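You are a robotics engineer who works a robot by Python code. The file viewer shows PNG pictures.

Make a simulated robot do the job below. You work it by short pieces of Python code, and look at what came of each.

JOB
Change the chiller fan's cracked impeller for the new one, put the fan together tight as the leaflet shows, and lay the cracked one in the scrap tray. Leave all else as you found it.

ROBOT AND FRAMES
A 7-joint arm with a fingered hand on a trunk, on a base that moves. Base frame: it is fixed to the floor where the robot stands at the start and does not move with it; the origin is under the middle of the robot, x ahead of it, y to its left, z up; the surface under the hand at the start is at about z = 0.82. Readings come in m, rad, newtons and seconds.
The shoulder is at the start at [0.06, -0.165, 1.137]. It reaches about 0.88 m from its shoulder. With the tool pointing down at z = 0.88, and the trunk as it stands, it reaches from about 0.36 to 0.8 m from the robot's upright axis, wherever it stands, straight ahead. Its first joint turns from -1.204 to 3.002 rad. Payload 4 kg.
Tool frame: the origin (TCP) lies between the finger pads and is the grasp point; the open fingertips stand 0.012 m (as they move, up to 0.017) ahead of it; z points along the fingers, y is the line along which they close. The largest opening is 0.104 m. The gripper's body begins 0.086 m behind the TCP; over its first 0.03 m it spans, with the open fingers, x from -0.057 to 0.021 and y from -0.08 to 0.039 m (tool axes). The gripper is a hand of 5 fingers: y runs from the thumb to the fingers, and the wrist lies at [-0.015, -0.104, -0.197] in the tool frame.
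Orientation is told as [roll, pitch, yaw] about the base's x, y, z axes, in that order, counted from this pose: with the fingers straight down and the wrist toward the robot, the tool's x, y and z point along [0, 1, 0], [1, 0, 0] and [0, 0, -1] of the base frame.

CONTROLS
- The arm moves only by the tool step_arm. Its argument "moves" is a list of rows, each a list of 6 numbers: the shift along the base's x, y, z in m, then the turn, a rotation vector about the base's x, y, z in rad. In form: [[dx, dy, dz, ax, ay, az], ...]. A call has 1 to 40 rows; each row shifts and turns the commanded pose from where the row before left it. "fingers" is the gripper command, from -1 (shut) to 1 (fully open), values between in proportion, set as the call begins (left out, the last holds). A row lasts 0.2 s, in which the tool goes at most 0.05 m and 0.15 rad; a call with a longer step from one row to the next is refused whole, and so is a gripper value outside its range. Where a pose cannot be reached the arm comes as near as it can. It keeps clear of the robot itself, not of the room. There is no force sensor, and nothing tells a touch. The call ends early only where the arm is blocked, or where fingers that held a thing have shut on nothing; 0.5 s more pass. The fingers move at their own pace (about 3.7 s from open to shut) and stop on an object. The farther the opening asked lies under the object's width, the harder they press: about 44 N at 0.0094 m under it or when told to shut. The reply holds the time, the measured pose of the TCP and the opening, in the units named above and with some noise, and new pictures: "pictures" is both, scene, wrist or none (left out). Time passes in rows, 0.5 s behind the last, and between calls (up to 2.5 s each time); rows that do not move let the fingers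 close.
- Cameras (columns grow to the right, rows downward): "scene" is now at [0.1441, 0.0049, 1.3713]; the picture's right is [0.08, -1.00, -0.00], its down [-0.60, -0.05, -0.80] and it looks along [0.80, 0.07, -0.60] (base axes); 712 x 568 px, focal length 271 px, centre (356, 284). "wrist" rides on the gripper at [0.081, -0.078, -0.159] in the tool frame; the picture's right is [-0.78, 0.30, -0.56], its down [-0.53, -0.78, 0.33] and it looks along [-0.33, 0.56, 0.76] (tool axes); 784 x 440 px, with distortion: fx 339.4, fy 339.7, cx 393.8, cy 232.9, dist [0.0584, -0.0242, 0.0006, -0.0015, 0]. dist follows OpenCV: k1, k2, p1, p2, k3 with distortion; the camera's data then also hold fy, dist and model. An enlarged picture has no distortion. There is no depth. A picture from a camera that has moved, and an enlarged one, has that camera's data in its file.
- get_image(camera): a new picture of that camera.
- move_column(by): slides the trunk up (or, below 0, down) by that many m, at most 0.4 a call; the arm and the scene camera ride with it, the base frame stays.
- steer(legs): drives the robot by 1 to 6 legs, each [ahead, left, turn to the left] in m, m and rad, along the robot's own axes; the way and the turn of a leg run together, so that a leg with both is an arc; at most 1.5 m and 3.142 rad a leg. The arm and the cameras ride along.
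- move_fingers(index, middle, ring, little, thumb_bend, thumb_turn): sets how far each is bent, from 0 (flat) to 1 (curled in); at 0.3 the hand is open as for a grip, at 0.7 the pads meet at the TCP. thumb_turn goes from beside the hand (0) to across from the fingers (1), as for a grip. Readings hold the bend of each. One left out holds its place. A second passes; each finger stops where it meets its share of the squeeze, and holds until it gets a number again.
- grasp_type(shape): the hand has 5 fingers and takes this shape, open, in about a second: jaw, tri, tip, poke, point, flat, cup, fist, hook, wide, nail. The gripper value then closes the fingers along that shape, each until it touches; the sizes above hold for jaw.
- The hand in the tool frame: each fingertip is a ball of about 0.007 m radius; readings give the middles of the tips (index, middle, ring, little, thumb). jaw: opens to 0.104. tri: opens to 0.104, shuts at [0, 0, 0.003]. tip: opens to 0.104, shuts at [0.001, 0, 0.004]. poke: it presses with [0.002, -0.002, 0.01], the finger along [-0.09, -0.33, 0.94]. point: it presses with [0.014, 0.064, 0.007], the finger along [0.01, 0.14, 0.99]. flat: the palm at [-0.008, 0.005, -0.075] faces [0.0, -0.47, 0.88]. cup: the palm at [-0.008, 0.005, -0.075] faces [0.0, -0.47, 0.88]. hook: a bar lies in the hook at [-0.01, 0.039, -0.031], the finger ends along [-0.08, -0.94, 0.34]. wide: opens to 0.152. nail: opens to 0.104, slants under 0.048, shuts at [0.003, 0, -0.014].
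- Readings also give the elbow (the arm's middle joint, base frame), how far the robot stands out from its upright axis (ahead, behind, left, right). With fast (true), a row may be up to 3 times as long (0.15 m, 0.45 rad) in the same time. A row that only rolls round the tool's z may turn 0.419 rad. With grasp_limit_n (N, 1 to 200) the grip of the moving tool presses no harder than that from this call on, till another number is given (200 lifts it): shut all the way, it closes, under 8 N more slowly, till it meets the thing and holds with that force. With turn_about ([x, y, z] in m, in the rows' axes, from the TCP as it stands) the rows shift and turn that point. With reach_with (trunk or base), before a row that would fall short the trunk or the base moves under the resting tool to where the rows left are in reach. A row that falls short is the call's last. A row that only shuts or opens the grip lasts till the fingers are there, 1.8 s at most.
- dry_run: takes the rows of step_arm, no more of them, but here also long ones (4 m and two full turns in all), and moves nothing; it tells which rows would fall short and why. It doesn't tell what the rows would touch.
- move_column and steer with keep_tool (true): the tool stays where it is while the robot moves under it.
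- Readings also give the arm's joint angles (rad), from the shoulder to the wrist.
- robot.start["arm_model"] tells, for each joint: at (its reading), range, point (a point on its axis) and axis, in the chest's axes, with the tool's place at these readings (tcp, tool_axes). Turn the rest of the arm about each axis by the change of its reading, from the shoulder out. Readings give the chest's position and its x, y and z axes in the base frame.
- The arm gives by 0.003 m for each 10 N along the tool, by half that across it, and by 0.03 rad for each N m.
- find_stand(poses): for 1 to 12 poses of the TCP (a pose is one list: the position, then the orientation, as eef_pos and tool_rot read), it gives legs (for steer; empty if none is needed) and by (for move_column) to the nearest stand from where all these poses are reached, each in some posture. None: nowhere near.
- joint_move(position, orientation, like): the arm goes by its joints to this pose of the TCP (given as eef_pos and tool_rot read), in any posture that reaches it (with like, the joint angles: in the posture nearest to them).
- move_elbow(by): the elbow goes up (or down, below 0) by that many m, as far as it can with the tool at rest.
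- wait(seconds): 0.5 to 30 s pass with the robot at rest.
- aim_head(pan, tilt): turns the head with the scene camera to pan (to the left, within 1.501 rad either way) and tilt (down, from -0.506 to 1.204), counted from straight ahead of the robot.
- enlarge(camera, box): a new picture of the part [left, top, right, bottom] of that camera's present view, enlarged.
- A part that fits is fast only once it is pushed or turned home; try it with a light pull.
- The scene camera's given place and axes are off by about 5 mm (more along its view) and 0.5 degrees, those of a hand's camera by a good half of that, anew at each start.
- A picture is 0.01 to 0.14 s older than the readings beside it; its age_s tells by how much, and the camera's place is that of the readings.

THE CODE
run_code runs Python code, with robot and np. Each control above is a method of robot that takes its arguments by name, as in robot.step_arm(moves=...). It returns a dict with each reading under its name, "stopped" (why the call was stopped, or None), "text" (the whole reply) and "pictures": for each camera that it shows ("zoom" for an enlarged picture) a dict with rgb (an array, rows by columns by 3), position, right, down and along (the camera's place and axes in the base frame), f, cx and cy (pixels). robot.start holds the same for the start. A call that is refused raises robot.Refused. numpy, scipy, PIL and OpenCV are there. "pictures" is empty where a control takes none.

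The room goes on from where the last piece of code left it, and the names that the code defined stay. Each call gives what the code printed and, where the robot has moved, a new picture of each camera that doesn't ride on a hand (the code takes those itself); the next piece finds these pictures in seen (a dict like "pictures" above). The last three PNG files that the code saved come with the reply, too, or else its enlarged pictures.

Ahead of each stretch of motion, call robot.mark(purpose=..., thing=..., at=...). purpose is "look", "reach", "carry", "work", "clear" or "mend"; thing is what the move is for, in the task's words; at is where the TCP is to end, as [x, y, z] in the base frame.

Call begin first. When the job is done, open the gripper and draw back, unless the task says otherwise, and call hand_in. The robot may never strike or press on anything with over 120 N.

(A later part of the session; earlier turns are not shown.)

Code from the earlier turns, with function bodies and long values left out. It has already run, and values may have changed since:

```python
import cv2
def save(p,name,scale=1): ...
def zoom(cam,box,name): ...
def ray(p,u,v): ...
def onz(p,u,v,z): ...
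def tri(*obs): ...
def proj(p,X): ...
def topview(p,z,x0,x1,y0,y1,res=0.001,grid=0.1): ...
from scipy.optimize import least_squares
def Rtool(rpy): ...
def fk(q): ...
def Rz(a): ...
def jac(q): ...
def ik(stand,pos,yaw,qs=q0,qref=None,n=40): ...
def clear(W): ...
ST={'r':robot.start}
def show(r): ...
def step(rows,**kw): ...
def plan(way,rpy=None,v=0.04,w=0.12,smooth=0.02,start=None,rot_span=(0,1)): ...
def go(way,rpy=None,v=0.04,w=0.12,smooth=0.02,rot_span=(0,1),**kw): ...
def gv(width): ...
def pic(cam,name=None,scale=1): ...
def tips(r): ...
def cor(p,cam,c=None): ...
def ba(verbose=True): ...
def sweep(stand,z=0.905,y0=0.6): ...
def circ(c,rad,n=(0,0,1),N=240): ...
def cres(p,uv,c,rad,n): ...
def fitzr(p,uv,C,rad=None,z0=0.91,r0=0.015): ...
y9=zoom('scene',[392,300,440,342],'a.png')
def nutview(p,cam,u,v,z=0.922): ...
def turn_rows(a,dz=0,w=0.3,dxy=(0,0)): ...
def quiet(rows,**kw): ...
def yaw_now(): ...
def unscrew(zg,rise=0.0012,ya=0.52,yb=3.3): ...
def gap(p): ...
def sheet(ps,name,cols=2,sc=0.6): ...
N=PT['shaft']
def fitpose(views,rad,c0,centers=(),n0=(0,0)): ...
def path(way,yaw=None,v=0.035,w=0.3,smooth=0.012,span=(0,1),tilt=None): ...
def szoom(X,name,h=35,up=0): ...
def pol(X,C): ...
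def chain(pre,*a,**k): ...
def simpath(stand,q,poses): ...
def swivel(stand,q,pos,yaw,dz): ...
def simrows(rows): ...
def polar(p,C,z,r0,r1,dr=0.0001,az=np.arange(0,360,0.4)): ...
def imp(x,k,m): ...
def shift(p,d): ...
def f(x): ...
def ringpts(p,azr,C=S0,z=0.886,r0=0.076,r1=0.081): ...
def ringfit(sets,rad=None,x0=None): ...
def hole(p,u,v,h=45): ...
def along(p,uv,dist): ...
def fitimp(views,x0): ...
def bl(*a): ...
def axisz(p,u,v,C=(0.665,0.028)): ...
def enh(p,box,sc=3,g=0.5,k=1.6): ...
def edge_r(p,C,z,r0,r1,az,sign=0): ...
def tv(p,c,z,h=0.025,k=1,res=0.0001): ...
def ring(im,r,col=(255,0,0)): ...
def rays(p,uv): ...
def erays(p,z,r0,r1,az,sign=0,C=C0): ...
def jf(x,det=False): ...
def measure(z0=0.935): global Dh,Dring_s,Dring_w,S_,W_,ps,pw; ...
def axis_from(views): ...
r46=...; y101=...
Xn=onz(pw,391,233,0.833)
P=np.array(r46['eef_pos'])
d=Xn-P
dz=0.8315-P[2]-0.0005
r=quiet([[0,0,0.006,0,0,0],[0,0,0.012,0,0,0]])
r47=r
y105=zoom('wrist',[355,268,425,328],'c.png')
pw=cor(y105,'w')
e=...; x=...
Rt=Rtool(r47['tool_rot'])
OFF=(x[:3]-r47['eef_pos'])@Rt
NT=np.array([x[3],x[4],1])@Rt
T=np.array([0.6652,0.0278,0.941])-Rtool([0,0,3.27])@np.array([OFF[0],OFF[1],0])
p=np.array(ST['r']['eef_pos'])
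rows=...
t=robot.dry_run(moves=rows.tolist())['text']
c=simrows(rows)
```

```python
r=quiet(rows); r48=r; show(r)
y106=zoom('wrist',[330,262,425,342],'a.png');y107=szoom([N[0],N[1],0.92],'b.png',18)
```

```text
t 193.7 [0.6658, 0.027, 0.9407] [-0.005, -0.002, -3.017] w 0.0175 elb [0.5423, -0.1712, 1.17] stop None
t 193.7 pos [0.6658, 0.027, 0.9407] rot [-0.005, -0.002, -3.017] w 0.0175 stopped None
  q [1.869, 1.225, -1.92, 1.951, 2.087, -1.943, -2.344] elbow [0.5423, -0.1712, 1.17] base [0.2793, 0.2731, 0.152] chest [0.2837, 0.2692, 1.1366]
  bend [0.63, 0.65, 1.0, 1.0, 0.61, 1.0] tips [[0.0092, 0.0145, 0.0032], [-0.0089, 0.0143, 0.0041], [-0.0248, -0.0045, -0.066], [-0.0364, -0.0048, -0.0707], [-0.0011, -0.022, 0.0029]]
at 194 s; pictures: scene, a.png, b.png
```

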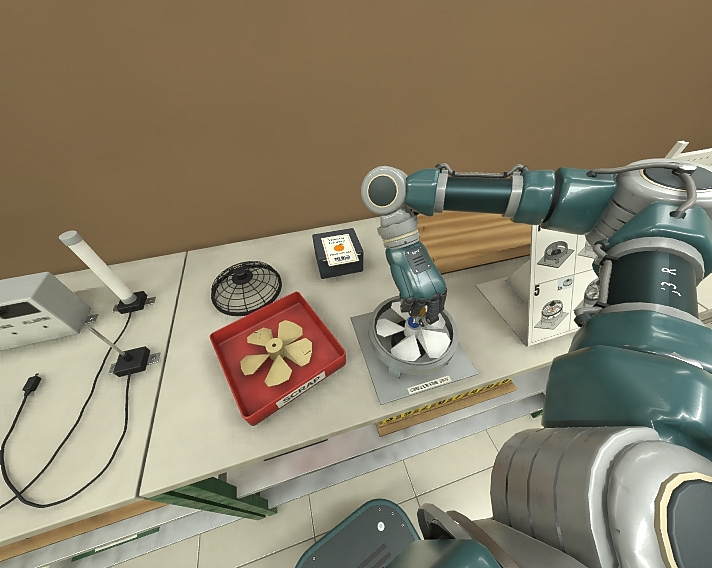

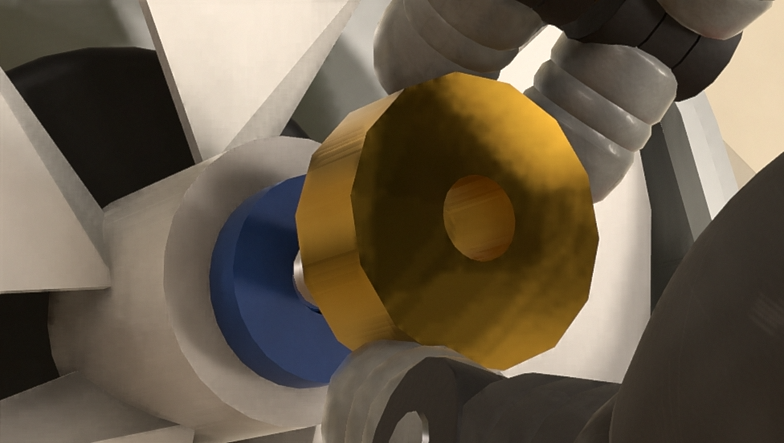

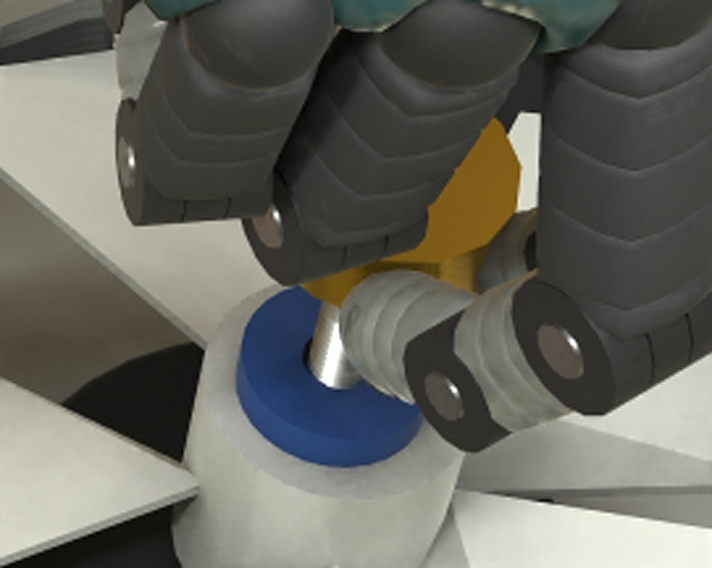

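```python
pw,ps=cor(y106,'w'),cor(y107,'s')
def g(x):
    q=shift(pw,x[9:12]);n=np.array([x[3],x[4],1.]);up=(0,0,1);S=x[5:8];Sb=S-[0,0,x[12]]
    o=cres(q,[(456,71),(510,83),(556,121),(588,177),(599,239),(586,300),(553,346),(503,370),(394,323),(360,262),(351,192),(367,131),(405,88)],x[:3],x[8],n)
    o+=cres(ps,[(501,123),(521,166),(516,211),(485,246),(437,263)],x[:3],x[8],n)
    o+=cres(q,[(209,270),(215,235),(222,328),(255,368),(305,387)],Sb,0.012,up)+cres(q,[(233,260),(245,215),(275,186),(303,175),(243,315),(275,358)],S,0.012,up)
    o+=cres(ps,[(241,340),(255,310),(290,288),(260,410),(335,443),(400,423)],S,0.012,up)+cres(ps,[(236,385),(265,440),(335,466),(400,445)],Sb,0.012,up)
    return np.r_[np.array(o)/1.5e-4,x[9:12]/0.0012]
s=least_squares(g,[0.666,0.027,0.941,0,0,0.665,0.028,0.905,0.0152,0,0,0,0.0057],x_scale='jac',loss='soft_l1');x=s.x;print(x,s.fun.round(1))
axs=x[5:7]-0.0004*np.array([0.656,0.755])
print('top-axis',(x[:2]-axs)*1000,'bottom-axis',(x[:2]-0.014*x[3:5]-axs)*1000,'nut top over spacer',(x[2]-x[7])*1000);XN=x.copy()
```

```text
[ 0.6664  0.0262  0.9426 -0.0018  0.0049  0.6649  0.0287  0.9057  0.0151
  0.0006 -0.0004  0.0016  0.0055] [-0.5 -0.1 -0.5  0.1  0.7 -0.3 -0.4  0.3  0.2  0.1 -0.3 -0.2 -0.6  0.1
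  0.5  1.1  0.9 -0.5  1.9  3.5 -0.2 -1.   0.4  0.1  1.5 -0.4 -0.6 -1.4
 -2.2 -0.8  0.2  0.5  4.8  2.5 -4.  -1.9  0.9 -0.6 -3.   0.5 -0.4  1.3]
top-axis [ 1.7708 -2.2198] bottom-axis [ 1.7963 -2.2881] nut top over spacer 36.927718443911516
at 194 s; pictures: none, as the robot has not moved
```

```python
r=quiet(np.outer([0.5,0.5],[-0.0018,0.0022,-0.008,0,0,0])); r49=r
y108=zoom('wrist',[330,262,425,342],'a.png');y109=szoom([N[0],N[1],0.92],'b.png',18)
```

```text
t 194.6 [0.6632, 0.0295, 0.9324] [-0.004, -0.003, -3.011] w 0.0177 elb [0.5418, -0.1711, 1.1672] stop None
at 195 s; pictures: scene, a.png, b.png
```

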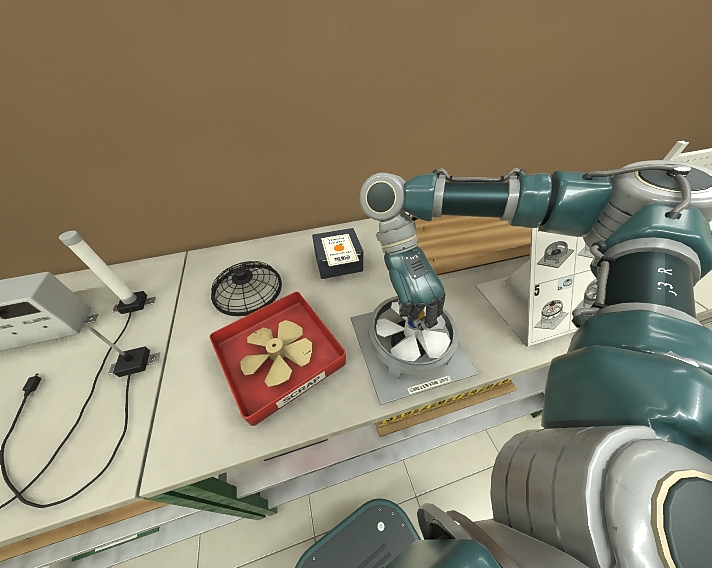

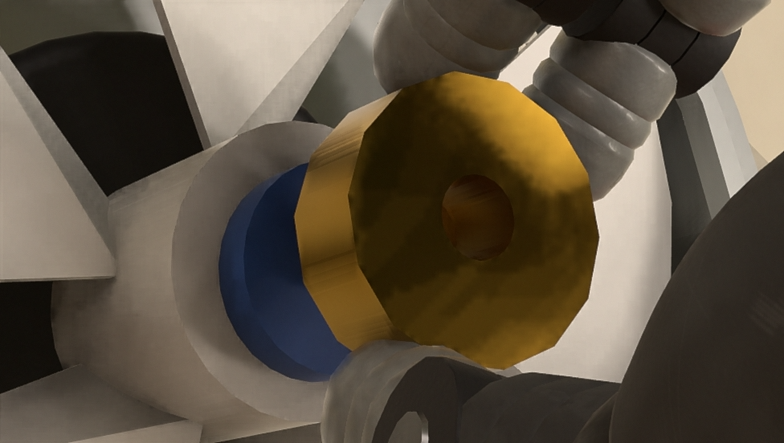

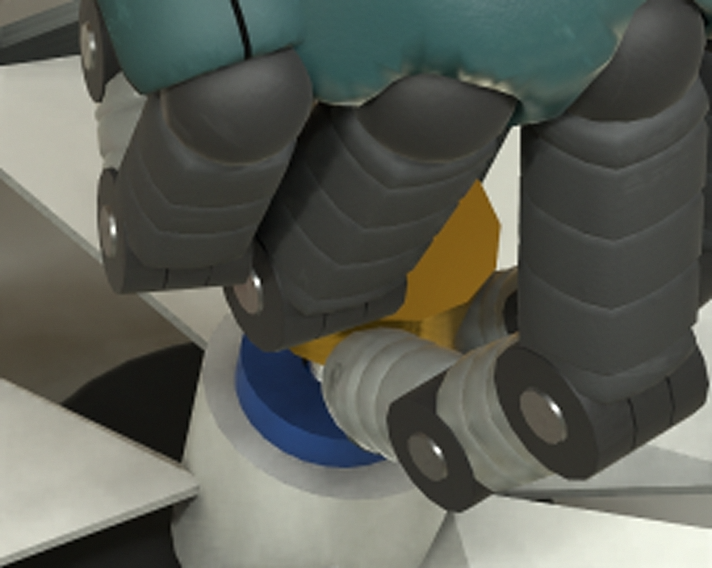

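```python
pw,ps=cor(y108,'w'),cor(y109,'s')
def g(x):
    q=shift(pw,x[9:12]);n=np.array([x[3],x[4],1.]);up=(0,0,1);S=x[5:8];Sb=S-[0,0,x[12]]
    o=cres(q,[(454,71),(507,82),(554,119),(587,175),(599,237),(587,298),(554,345),(504,369),(393,324),(358,263),(349,194),(364,132),(402,88)],x[:3],x[8],n)
    o+=cres(ps,[(481,182),(500,226),(495,271),(464,305),(418,321)],x[:3],x[8],n)
    o+=cres(q,[(219,262),(226,224),(232,321),(266,362),(316,381)],Sb,0.012,up)+cres(q,[(244,252),(256,206),(284,172),(307,163),(254,306),(286,350)],S,0.012,up)
    o+=cres(ps,[(241,345),(260,410),(335,440)],S,0.012,up)+cres(ps,[(236,385),(265,440),(335,467),(380,461)],Sb,0.012,up)
    return np.r_[np.array(o)/1.5e-4,x[9:12]/0.0012]
s=least_squares(g,XN-np.r_[0,0,0.008,np.zeros(10)],x_scale='jac',loss='soft_l1');x=s.x;print(x,s.fun.round(1))
axs=x[5:7]-0.0004*np.array([0.656,0.755]);d=axs-(x[:2]-0.014*x[3:5]);hgt=x[2]-x[7]
print('correction mm',d*1000,'nut top over spacer',hgt*1000)
if np.hypot(*d)<0.0016:
    r=quiet([[d[0]*.8,d[1]*.8,-0.001,0,0,0],[0,0,-0.002,0,0,0],[0,0,-0.0025,0,0,0],[0,0,-0.0025,0,0,0],[0,0,-0.002,0,0,0]]); r50=r; show(r)
    y110=zoom('wrist',[355,268,425,328],'a.png');y111=szoom([N[0],N[1],0.92],'b.png',18);print(gap(y110))
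```

```text
[ 0.6648  0.0282  0.9342 -0.0006 -0.0118  0.6649  0.0285  0.9057  0.0151
 -0.0002 -0.0005  0.0002  0.0059] [-0.2  0.1 -0.3 -0.1  0.6 -0.2 -0.2  0.1  0.4  0.1 -0.6 -0.  -0.1  0.2
 -0.3  0.7  0.6 -0.5  0.7  1.5 -0.  -0.3  0.8 -0.  -0.   0.6 -1.1 -0.7
 -1.2 -0.2  6.  -0.  -1.   0.7 -0.7 -0.8 -0.2 -0.4  0.1]
correction mm [-0.1911 -0.1693] nut top over spacer 28.543268483359086
t 195.9 [0.6648, 0.0299, 0.9239] [-0.006, -0.003, -3.011] w 0.0177 elb [0.5447, -0.1706, 1.1631] stop None
t 195.9 pos [0.6648, 0.0299, 0.9239] rot [-0.006, -0.003, -3.011] w 0.0177 stopped None
  q [1.831, 1.22, -1.929, 1.96, 2.058, -1.904, -2.351] elbow [0.5447, -0.1706, 1.1631] base [0.2793, 0.2731, 0.152] chest [0.2838, 0.2692, 1.1367]
  bend [0.63, 0.65, 1.0, 1.0, 0.61, 1.0] tips [[0.01, 0.0144, 0.0048], [-0.0089, 0.0143, 0.0041], [-0.0248, -0.0045, -0.066], [-0.0364, -0.0048, -0.0707], [-0.0002, -0.0214, 0.0037]]
{'blue_left': 118, 'yc': 291, 'nut_l': 53, 'nut_r': 454, 'mid': 253.5}
at 196 s; pictures: scene, a.png, b.png
```

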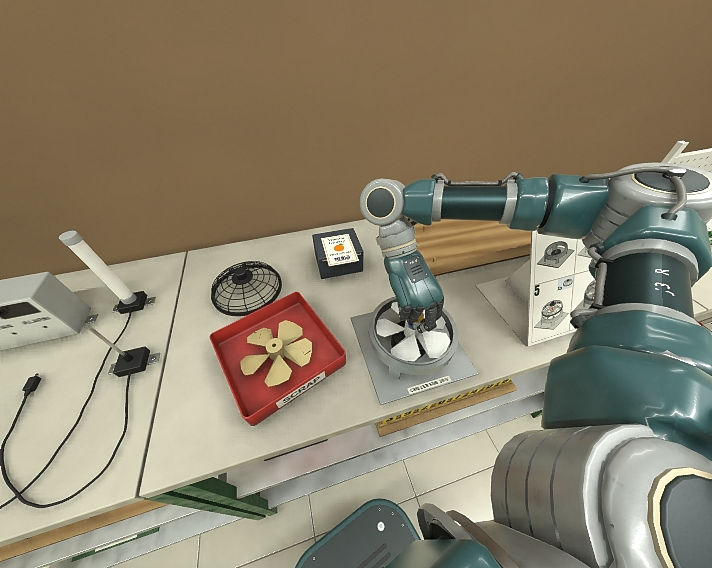

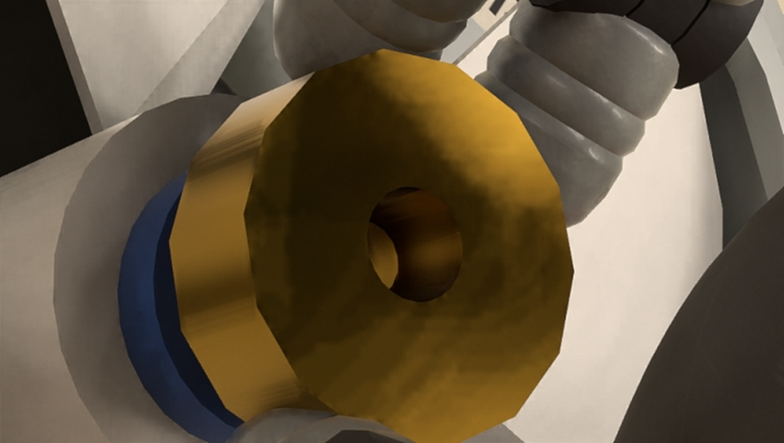

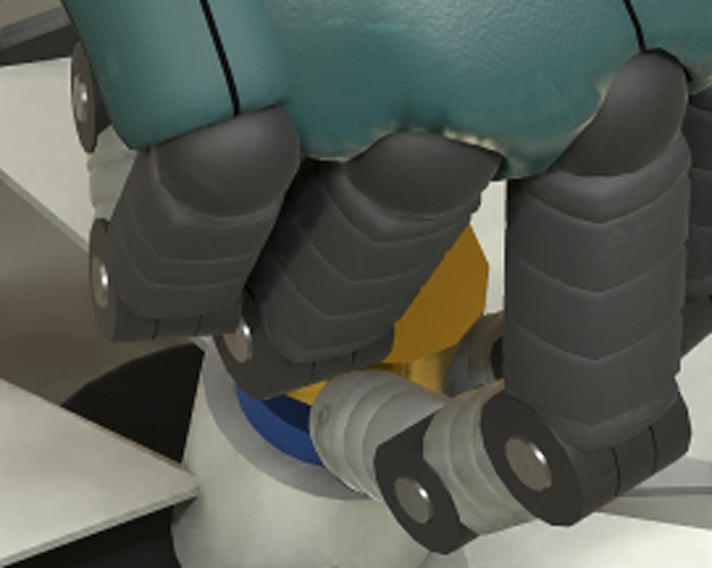

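```python
robot.mark(purpose='work',thing='brass nut',at=[0.6665,0.0255,0.923])
try:
    r=quiet(turn_rows(-2.72,-0.0015,w=0.3),turn_about=[0.0016,-0.0016,0])
except robot.Refused as e:
    print(e); r=quiet(turn_rows(-2.72,-0.0015,w=0.147),turn_about=[0.0016,-0.0016,0])
r51=r; show(r)
y112=zoom('wrist',[355,268,425,328],'a.png');y113=zoom('scene',[392,300,440,342],'b.png');print(gap(y112))
```

```text
t 198.5 [0.6683, 0.027, 0.9221] [0.0, -0.002, 0.542] w 0.0178 elb [0.32, -0.2168, 1.1137] stop None
t 198.5 pos [0.6683, 0.027, 0.9221] rot [0.0, -0.002, 0.542] w 0.0178 stopped None
  q [1.792, 1.93, -1.817, 2.429, 1.401, -0.96, 0.145] elbow [0.32, -0.2168, 1.1137] base [0.2794, 0.2731, 0.152] chest [0.2827, 0.269, 1.1377]
  bend [0.63, 0.64, 1.0, 1.0, 0.61, 1.0] tips [[0.0091, 0.0155, 0.0047], [-0.0089, 0.0143, 0.0041], [-0.0248, -0.0045, -0.066], [-0.0364, -0.0048, -0.0707], [-0.0001, -0.0212, 0.0035]]
{'blue_left': 117, 'yc': 275, 'nut_l': 57, 'nut_r': 458, 'mid': 257.5}
at 198 s; pictures: scene, a.png, b.png
```

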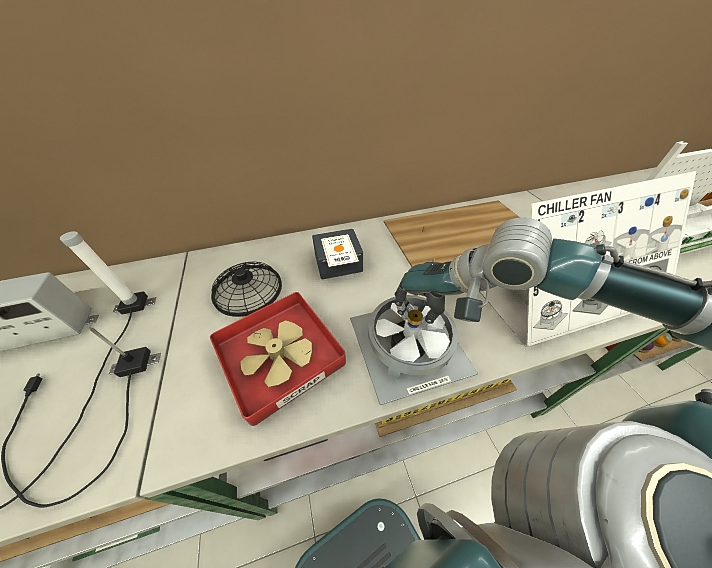

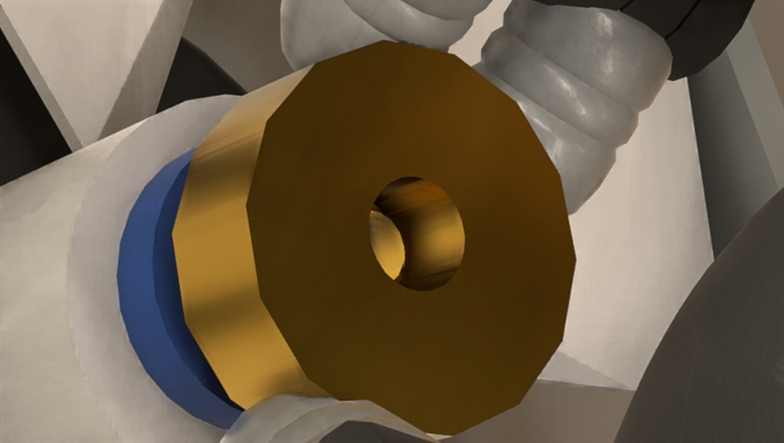

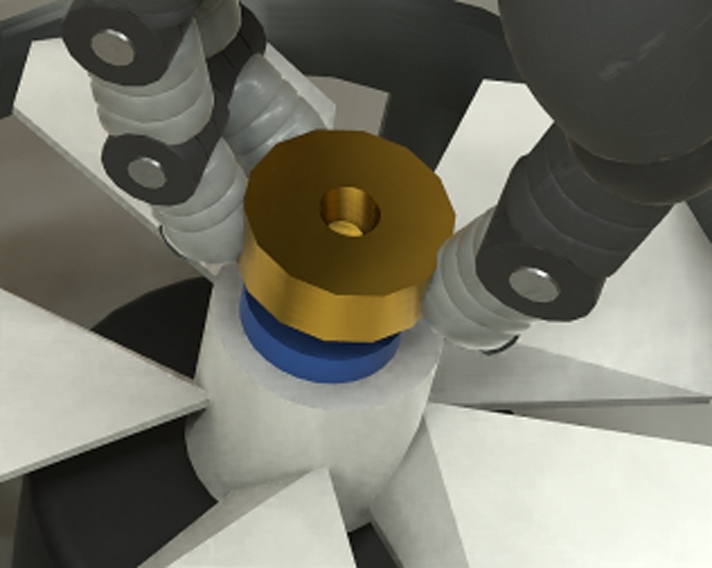

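```python
LEFT=[3.57];SV=[]
def screw(dxy=(0,0),ya=3.3,yb=0.52,force=12,w=0.36):
    zg=0.9195+0.00125*LEFT[-1]
    robot.mark(purpose='work',thing='brass nut',at=[0.665,0.028,zg-0.0006])
    r=ST['r'];dz=zg-r['eef_pos'][2];dz=0.6*dz if abs(dz)>0.0012 else 0
    r=quiet(np.vstack([np.zeros(6),turn_rows(ya-yaw_now(),dz,w=0.4,dxy=dxy)]),fingers=gv(0.038))
    a=robot.enlarge(camera='wrist',box=[355,268,425,328])['pictures']['zoom']
    r=quiet(np.vstack([np.zeros(6),turn_rows(yb-ya,-0.0002*(ya-yb),w=w)]),fingers=-1,grasp_limit_n=force)
    c=robot.enlarge(camera='wrist',box=[355,268,425,328])['pictures']['zoom'];b=robot.enlarge(camera='scene',box=[392,300,440,342])['pictures']['zoom']
    LEFT.append(LEFT[-1]-(ya-yb)/2/np.pi);SV.append((a,b,c,r));print('left',round(LEFT[-1],2),r['fingertips'][0],r['fingertips'][1],r['fingertips'][4],gap(a),gap(c))
screw(dxy=(-0.0028,0.001));screw();screw()
sheet([v[i] for v in SV[-3:] for i in (0,2)],'a.png'); save(SV[-1][1],'b.png')
```

```text
t 201.5 [0.6634, 0.0288, 0.9206] [-0.005, -0.004, -2.977] w 0.037 elb [0.5447, -0.1664, 1.1628] stop None
t 204.8 [0.6656, 0.0284, 0.9205] [0.006, -0.009, 0.521] w 0.0198 elb [0.3172, -0.2149, 1.1158] stop None
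left 3.13 [0.0085, 0.0175, 0.0037] [-0.0088, 0.0168, 0.0036] [-0.0003, -0.019, 0.0024] {'blue_left': 132, 'yc': 295, 'nut_l': 50, 'nut_r': 451, 'mid': 250.5} {'blue_left': 142, 'yc': 268, 'nut_l': 55, 'nut_r': 454, 'mid': 254.5}
t 208.0 [0.6645, 0.0286, 0.9225] [-0.004, -0.002, -2.977] w 0.0394 elb [0.544, -0.1698, 1.1603] stop None
t 211.5 [0.6663, 0.0282, 0.9223] [0.0, -0.004, 0.523] w 0.021 elb [0.3177, -0.2162, 1.1121] stop None
left 2.69 [0.0089, 0.0162, 0.0042] [-0.0089, 0.0156, 0.0042] [-0.0005, -0.0208, 0.0018] {'blue_left': 135, 'yc': 299, 'nut_l': 47, 'nut_r': 443, 'mid': 245.0} {'blue_left': 136, 'yc': 279, 'nut_l': 54, 'nut_r': 449, 'mid': 251.5}
t 214.7 [0.663, 0.027, 0.9223] [-0.007, 0.002, -2.975] w 0.0372 elb [0.545, -0.1716, 1.1608] stop None
t 217.9 [0.6646, 0.0278, 0.9216] [0.001, -0.004, 0.522] w 0.0211 elb [0.3134, -0.2167, 1.1134] stop None
left 2.24 [0.009, 0.0173, 0.003] [-0.0085, 0.0187, 0.0032] [0.0006, -0.018, 0.0037] {'blue_left': 145, 'yc': 293, 'nut_l': 47, 'nut_r': 440, 'mid': 243.5} {'blue_left': 159, 'yc': 265, 'nut_l': 53, 'nut_r': 444, 'mid': 248.5}
at 218 s; pictures: scene, a.png, b.png
```

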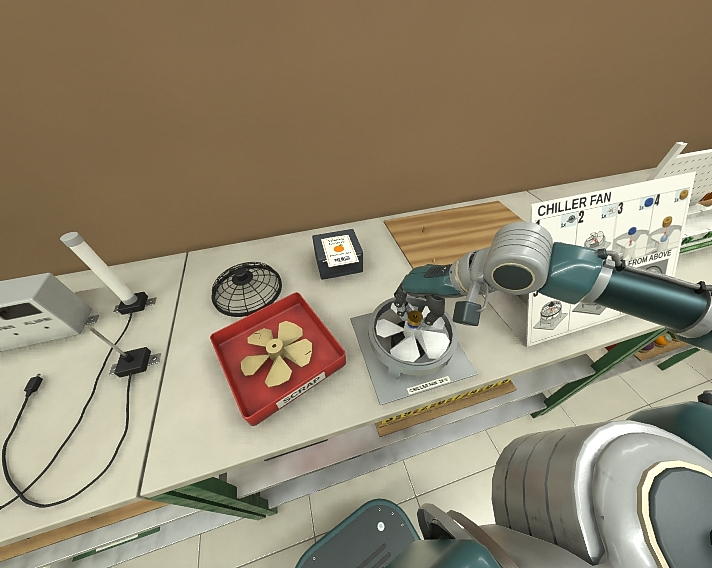

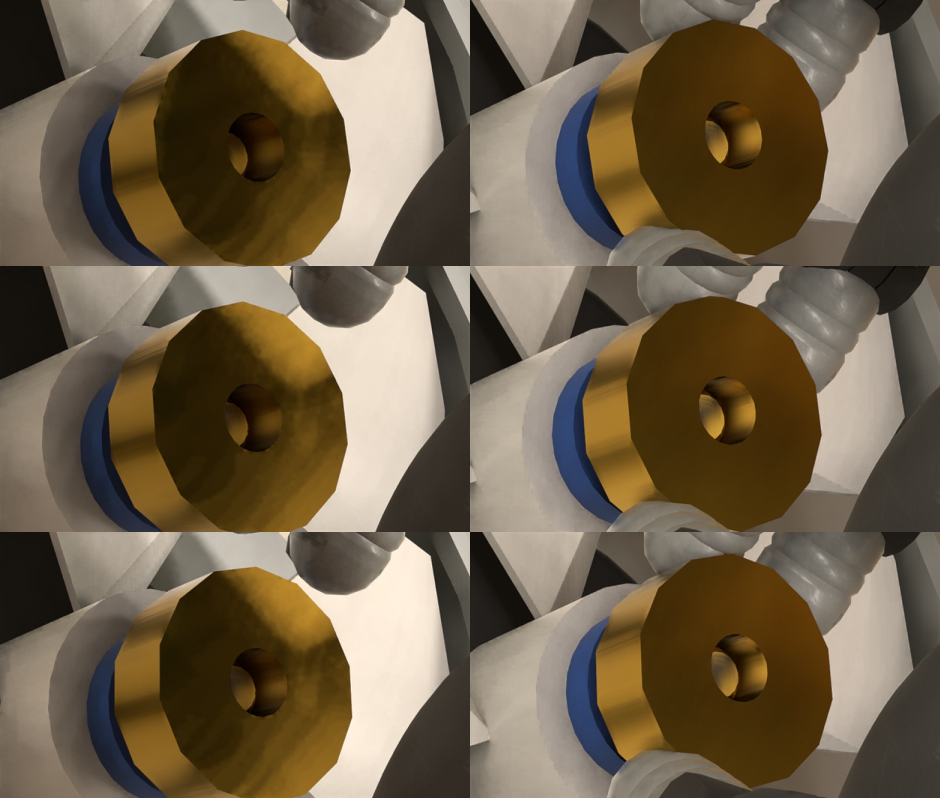

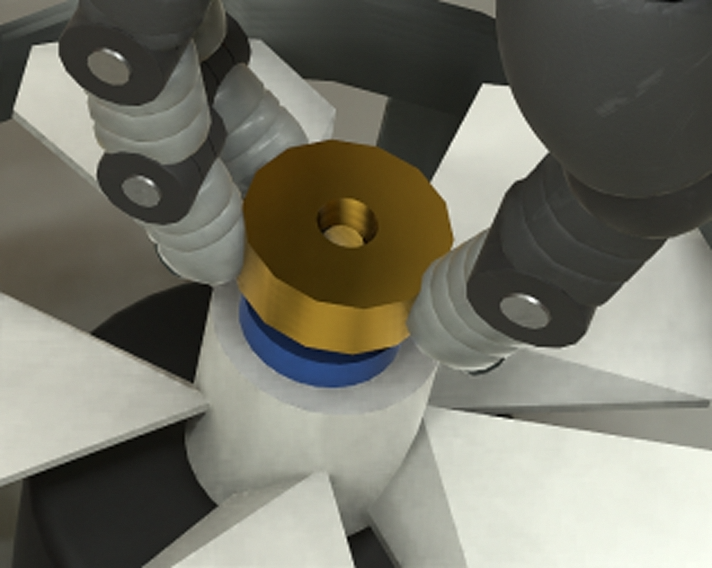

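```python
for k in range(4): screw()
sheet([v[i] for v in SV[-3:] for i in (0,2)],'a.png'); save(SV[-1][1],'b.png'); save(SV[-1][2],'c.png')
```

```text
t 221.1 [0.6633, 0.0283, 0.9216] [-0.008, -0.008, -2.982] w 0.0377 elb [0.5449, -0.1711, 1.158] stop None
t 224.6 [0.6662, 0.0283, 0.9197] [0.003, -0.005, 0.514] w 0.0202 elb [0.3149, -0.2175, 1.1171] stop None
left 1.8 [0.0098, 0.0161, 0.0045] [-0.0088, 0.0162, 0.0041] [-0.0009, -0.0204, 0.0018] {'blue_left': 149, 'yc': 295, 'nut_l': 42, 'nut_r': 437, 'mid': 239.5} {'blue_left': 146, 'yc': 271, 'nut_l': 49, 'nut_r': 442, 'mid': 245.5}
t 227.6 [0.6639, 0.0296, 0.9229] [-0.005, 0.001, -2.977] w 0.0391 elb [0.5428, -0.1711, 1.1556] stop None
t 231.1 [0.6658, 0.0275, 0.9212] [0.004, -0.01, 0.523] w 0.021 elb [0.3153, -0.2155, 1.1233] stop None
left 1.36 [0.0099, 0.0161, 0.0041] [-0.0084, 0.0172, 0.0033] [-0.0004, -0.0203, 0.0024] {'blue_left': 128, 'yc': 285, 'nut_l': 36, 'nut_r': 431, 'mid': 233.5} {'blue_left': 140, 'yc': 272, 'nut_l': 44, 'nut_r': 436, 'mid': 240.0}
t 234.2 [0.6636, 0.0276, 0.9224] [-0.003, -0.005, -2.974] w 0.0394 elb [0.5441, -0.1705, 1.1436] stop None
t 237.9 [0.6665, 0.0273, 0.9216] [0.006, -0.009, 0.521] w 0.022 elb [0.318, -0.2175, 1.1474] stop None
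left 0.92 [0.0097, 0.0165, 0.0046] [-0.0083, 0.0157, 0.0035] [0.0005, -0.0215, 0.0028] {'blue_left': 137, 'yc': 292, 'nut_l': 34, 'nut_r': 427, 'mid': 230.5} {'blue_left': 141, 'yc': 273, 'nut_l': 39, 'nut_r': 430, 'mid': 234.5}
t 241.2 [0.663, 0.029, 0.9216] [0.0, 0.001, -2.981] w 0.0386 elb [0.5408, -0.1727, 1.1264] stop None
t 244.7 [0.6656, 0.0288, 0.919] [0.004, -0.006, 0.515] w 0.0214 elb [0.3172, -0.2176, 1.155] stop None
left 0.47 [0.0089, 0.0177, 0.004] [-0.0092, 0.0158, 0.0036] [-0.001, -0.0198, 0.0025] {'blue_left': 148, 'yc': 285, 'nut_l': 30, 'nut_r': 428, 'mid': 229.0} {'blue_left': 150, 'yc': 272, 'nut_l': 37, 'nut_r': 429, 'mid': 233.0}
at 245 s; pictures: scene, a.png, b.png, c.png
```

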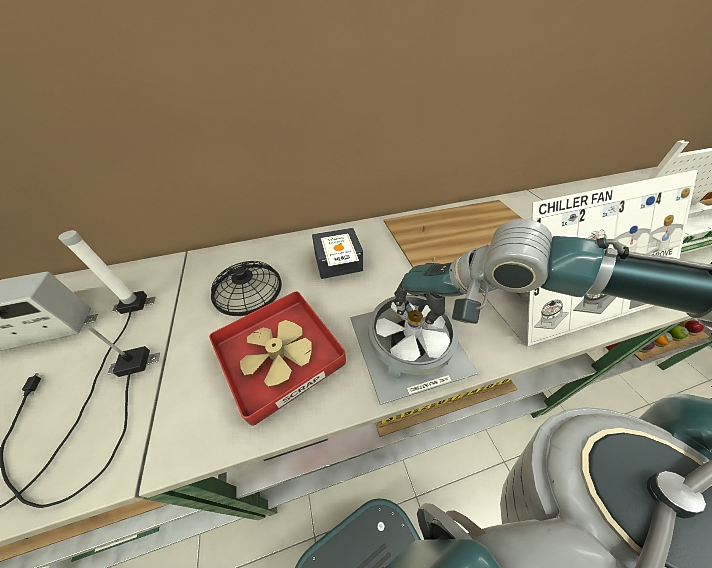

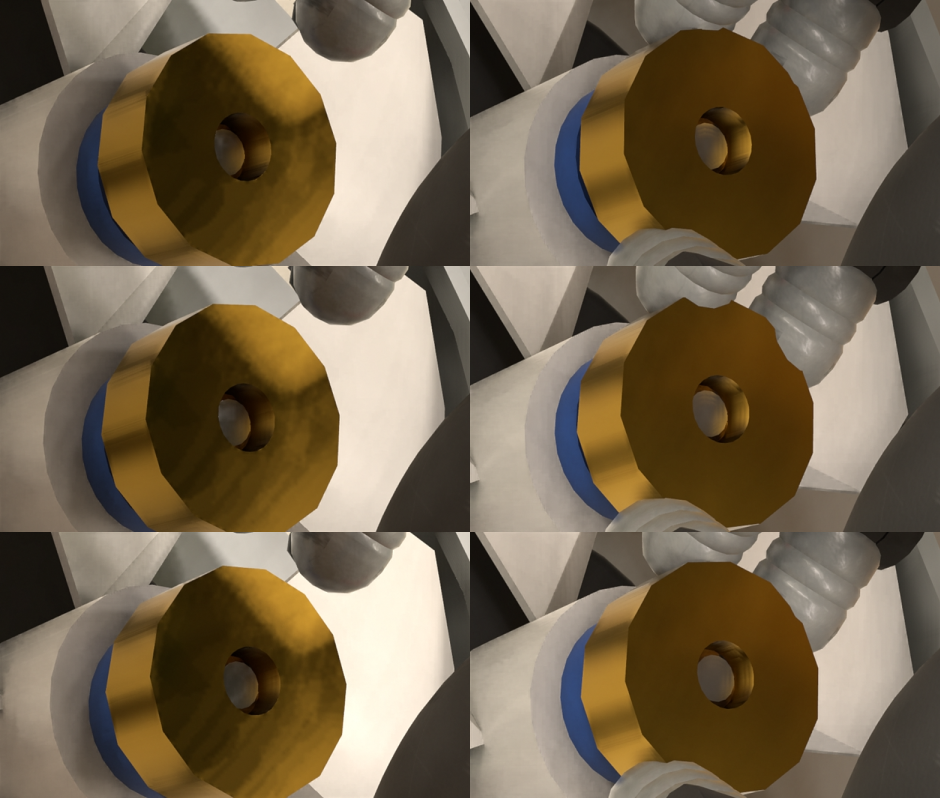

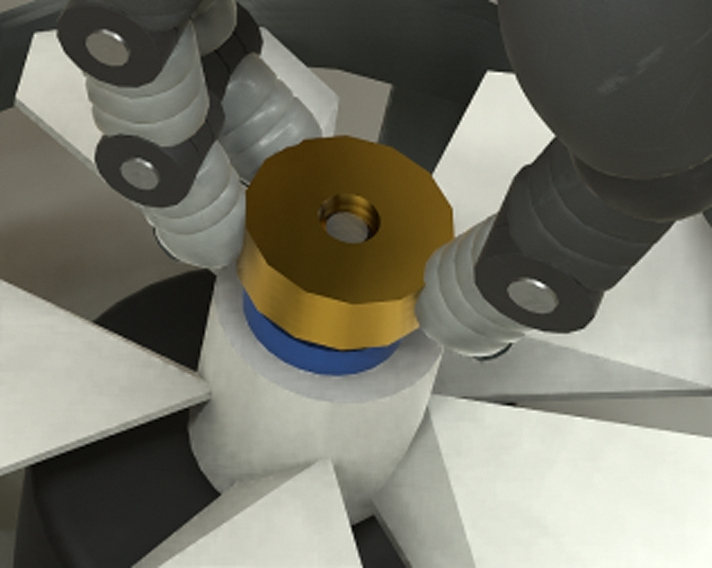

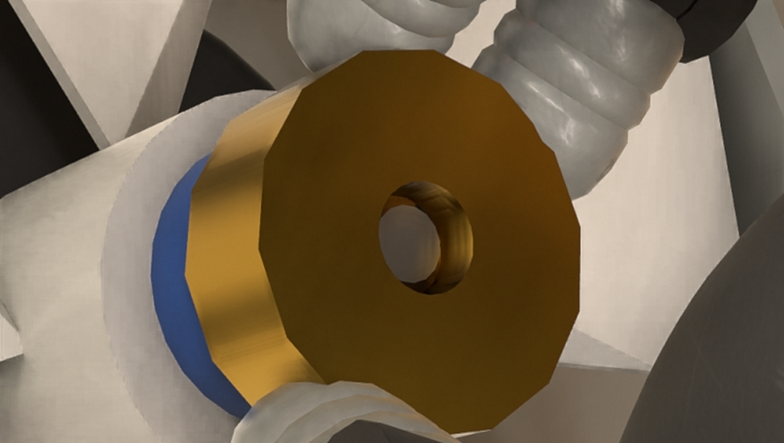

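```python
def phase(p,z=0.921):
    q=cor(p,'w');a=cv2.GaussianBlur(np.asarray(p['rgb']).astype(float),(0,0),1.0)
    org=((a[...,2]<0.42*a[...,0])&(a[...,0]>20)).astype('uint8')
    c=max(cv2.findContours(org,cv2.RETR_EXTERNAL,cv2.CHAIN_APPROX_NONE)[0],key=len)[:,0].astype(float)
    c=c[(c[:,0]>c[:,0].max()-185)&(c[:,1]<435)][::3]
    X=np.array([onz(q,u,v,z)[:2] for u,v in c]);c0=onz(q,c[:,0].max()-156,245,z)[:2];P=2*np.pi/14;best=None
    for p0 in np.arange(4)*P/4:
        def f(x):
            d=X-x[:2];an=(np.arctan2(d[:,1],d[:,0])-x[2])%P-P/2;return (np.hypot(*d.T)*np.cos(an)-x[3])*1e4
        s=least_squares(f,[*c0,p0,0.0147],x_scale=[.001,.001,.05,.001],loss='cauchy',f_scale=0.5)
        if best is None or s.cost<best.cost: best=s
    ph=best.x[2]%P;hy=np.arctan2(q['along'][1],q['along'][0])
    return 'world %.1f hand %.1f (of 25.7) res %.2f'%(np.degrees(ph),np.degrees((ph-hy)%P),np.median(np.abs(best.fun)))
for v in SV[-3:]: print(phase(v[0]),'|',phase(v[2]))
screw(force=15,w=0.3)
print(phase(SV[-1][0]),'|',phase(SV[-1][2]))
save(SV[-1][0],'a.png'); save(SV[-1][1],'b.png'); save(SV[-1][2],'c.png')
```

```text
world 0.8 hand 22.1 (of 25.7) res 0.22 | world 25.7 hand 25.7 (of 25.7) res 0.43
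world 25.6 hand 21.0 (of 25.7) res 0.25 | world 23.0 hand 23.0 (of 25.7) res 0.49
world 22.5 hand 18.1 (of 25.7) res 0.28 | world 22.1 hand 22.6 (of 25.7) res 0.45
t 247.9 [0.6639, 0.0283, 0.9213] [-0.008, -0.003, -2.971] w 0.0403 elb [0.5436, -0.1709, 1.1286] stop None
t 251.9 [0.6664, 0.0279, 0.9195] [0.002, -0.007, 0.523] w 0.0211 elb [0.3198, -0.2159, 1.1577] stop None
left 0.03 [0.0088, 0.0159, 0.004] [-0.0085, 0.0158, 0.0042] [0.0004, -0.0211, 0.0029] {'blue_left': 150, 'yc': 286, 'nut_l': 27, 'nut_r': 423, 'mid': 225.0} {'blue_left': 155, 'yc': 270, 'nut_l': 33, 'nut_r': 428, 'mid': 230.5}
world 22.2 hand 17.6 (of 25.7) res 0.24 | world 18.6 hand 18.8 (of 25.7) res 0.47
at 252 s; pictures: scene, a.png, b.png, c.png
```

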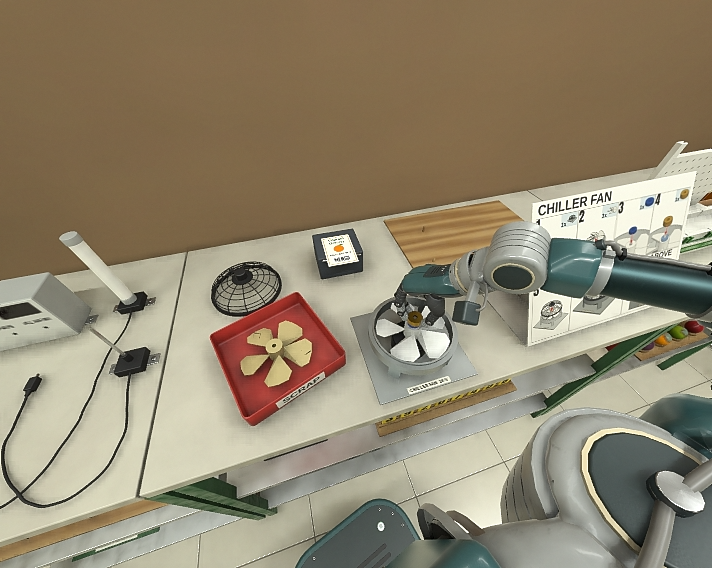

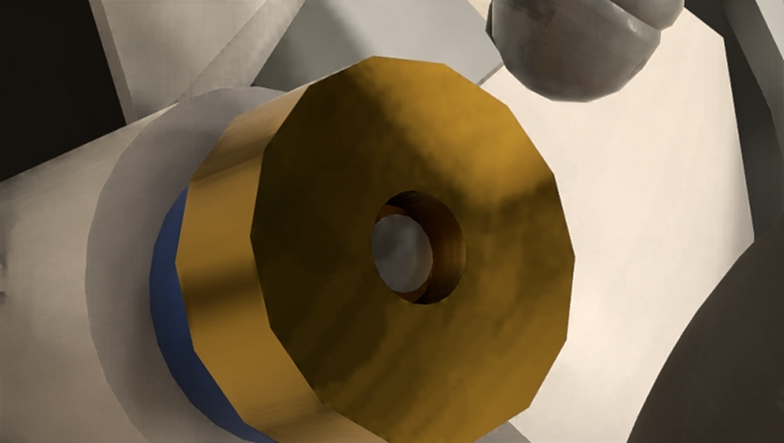

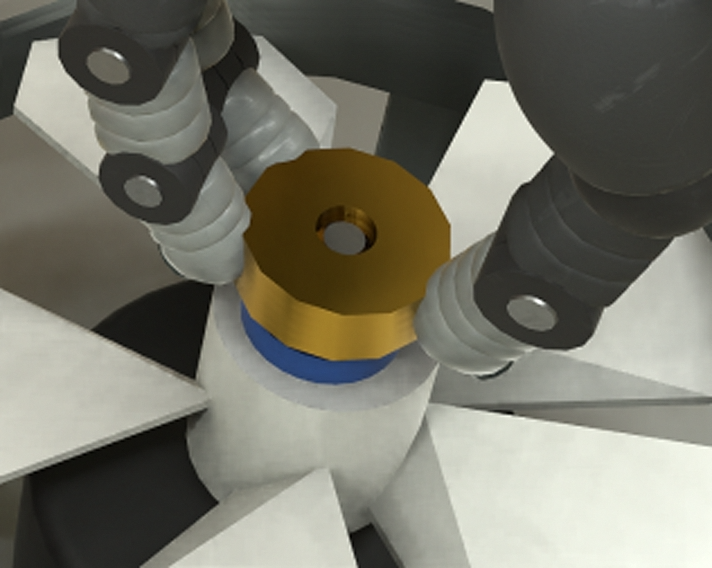

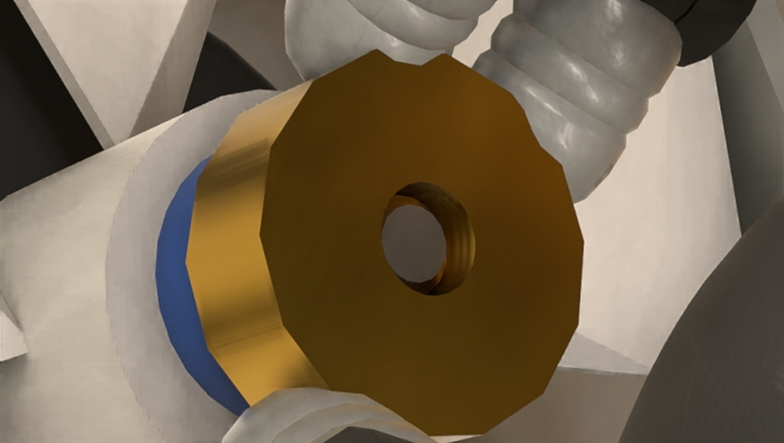

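```python
screw(ya=2.1,yb=1.2,force=22,w=0.2)
print(phase(SV[-1][0]),'|',phase(SV[-1][2]));show(ST['r'])
save(SV[-1][2],'a.png')
r=quiet(turn_rows(-0.2,w=0.1));show(r)
y114=zoom('wrist',[355,268,425,328],'b.png');y115=zoom('scene',[380,290,450,352],'c.png');print(phase(y114))
```

```text
t 254.5 [0.6632, 0.0286, 0.9191] [-0.008, -0.004, 2.106] w 0.0393 elb [0.4471, -0.2092, 1.1366] stop None
t 257.3 [0.6629, 0.0303, 0.9193] [0.002, 0.0, 1.203] w 0.0192 elb [0.3558, -0.2209, 1.1461] stop None
left -0.11 [0.009, 0.0129, 0.003] [-0.0079, 0.0173, 0.0047] [-0.0024, -0.0195, 0.0011] {'blue_left': 170, 'yc': 291, 'nut_l': 29, 'nut_r': 420, 'mid': 224.5} {'blue_left': 197, 'yc': 289, 'nut_l': 30, 'nut_r': 423, 'mid': 226.5}
world 18.4 hand 5.7 (of 25.7) res 0.22 | world 1.0 hand 13.9 (of 25.7) res 0.27
t 257.3 pos [0.6629, 0.0303, 0.9193] rot [0.002, 0.0, 1.203] w 0.0192 stopped None
  q [1.429, 1.81, -1.518, 2.211, 1.995, -0.991, -0.799] elbow [0.3558, -0.2209, 1.1461] base [0.2793, 0.2732, 0.152] chest [0.2829, 0.27, 1.137]
  bend [0.66, 0.63, 1.0, 1.0, 0.59, 1.0] tips [[0.009, 0.0129, 0.003], [-0.0079, 0.0173, 0.0047], [-0.0248, -0.0054, -0.065], [-0.0364, -0.0047, -0.0706], [-0.0024, -0.0195, 0.0011]]
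t 258.1 [0.6634, 0.0301, 0.9196] [0.002, 0.001, 1.008] w 0.0192 elb [0.3413, -0.2205, 1.1526] stop None
t 258.1 pos [0.6634, 0.0301, 0.9196] rot [0.002, 0.001, 1.008] w 0.0192 stopped None
  q [1.4, 1.859, -1.501, 2.276, 1.876, -0.897, -0.565] elbow [0.3413, -0.2205, 1.1526] base [0.2793, 0.2731, 0.152] chest [0.2831, 0.2704, 1.1369]
  bend [0.65, 0.63, 1.0, 1.0, 0.59, 1.0] tips [[0.0101, 0.0127, 0.0025], [-0.0079, 0.0173, 0.0047], [-0.0248, -0.0054, -0.065], [-0.0364, -0.0047, -0.0706], [-0.0024, -0.0195, 0.0014]]
world 16.5 hand 14.8 (of 25.7) res 0.28
at 258 s; pictures: scene, a.png, b.png, c.png
```

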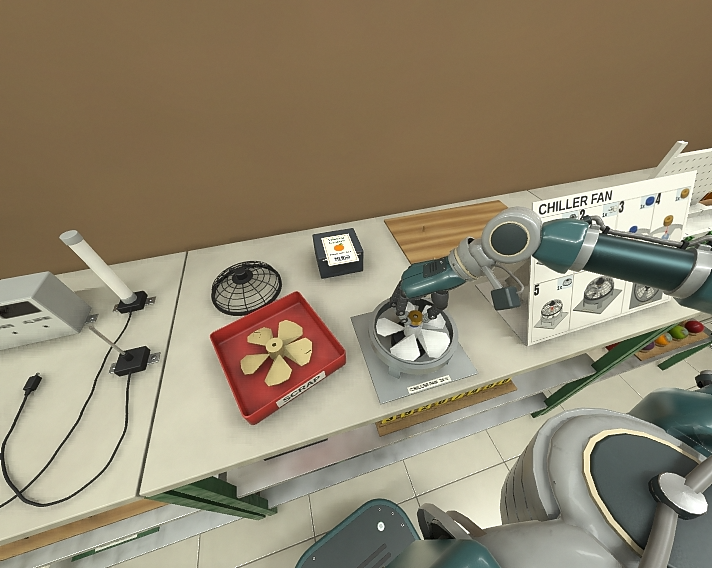

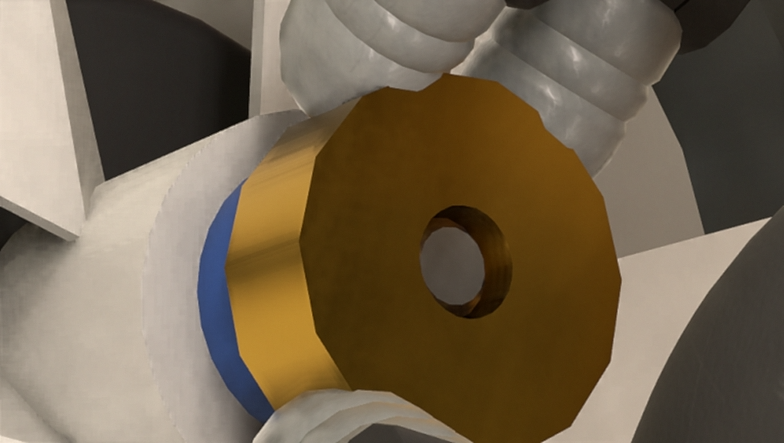

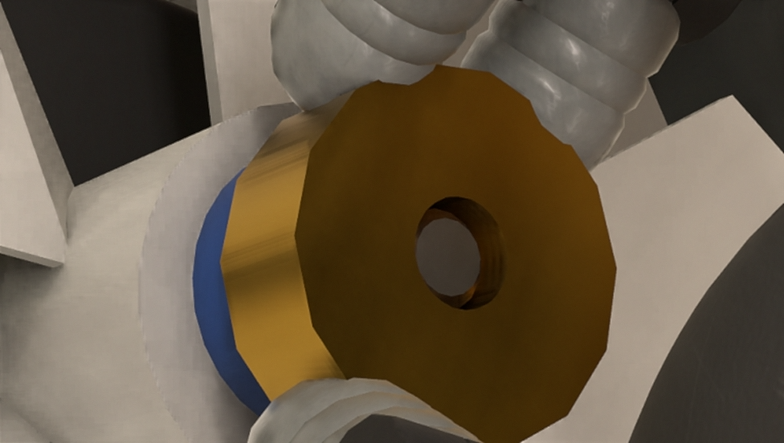

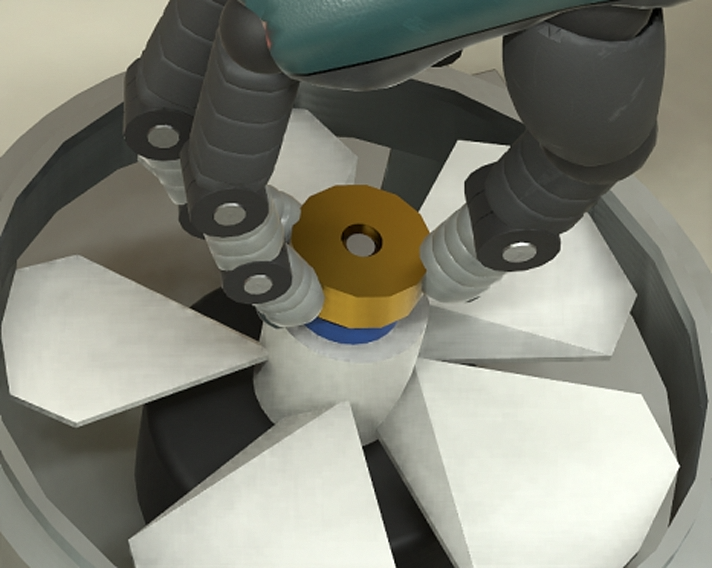

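```python
r=quiet(turn_rows(-0.5,w=0.15));show(r)
y116=zoom('wrist',[355,268,425,328],'b.png');y117=zoom('scene',[392,300,440,342],'c.png');print(phase(y116))
save(y9,'a.png')
```

```text
t 259.3 [0.6643, 0.0315, 0.9186] [0.005, -0.01, 0.511] w 0.0192 elb [0.3216, -0.2167, 1.1589] stop None
t 259.3 pos [0.6643, 0.0315, 0.9186] rot [0.005, -0.01, 0.511] w 0.0192 stopped None
  q [1.393, 1.927, -1.531, 2.45, 1.37, -0.799, 0.237] elbow [0.3216, -0.2167, 1.1589] base [0.2793, 0.2731, 0.152] chest [0.2828, 0.2709, 1.1397]
  bend [0.65, 0.62, 1.0, 1.0, 0.62, 1.0] tips [[0.0101, 0.0127, 0.0025], [-0.0089, 0.0188, 0.004], [-0.0248, -0.0054, -0.065], [-0.0364, -0.0047, -0.0706], [-0.0024, -0.0195, 0.0014]]
world 17.3 hand 17.7 (of 25.7) res 0.37
at 259 s; pictures: scene, b.png, c.png, a.png
```

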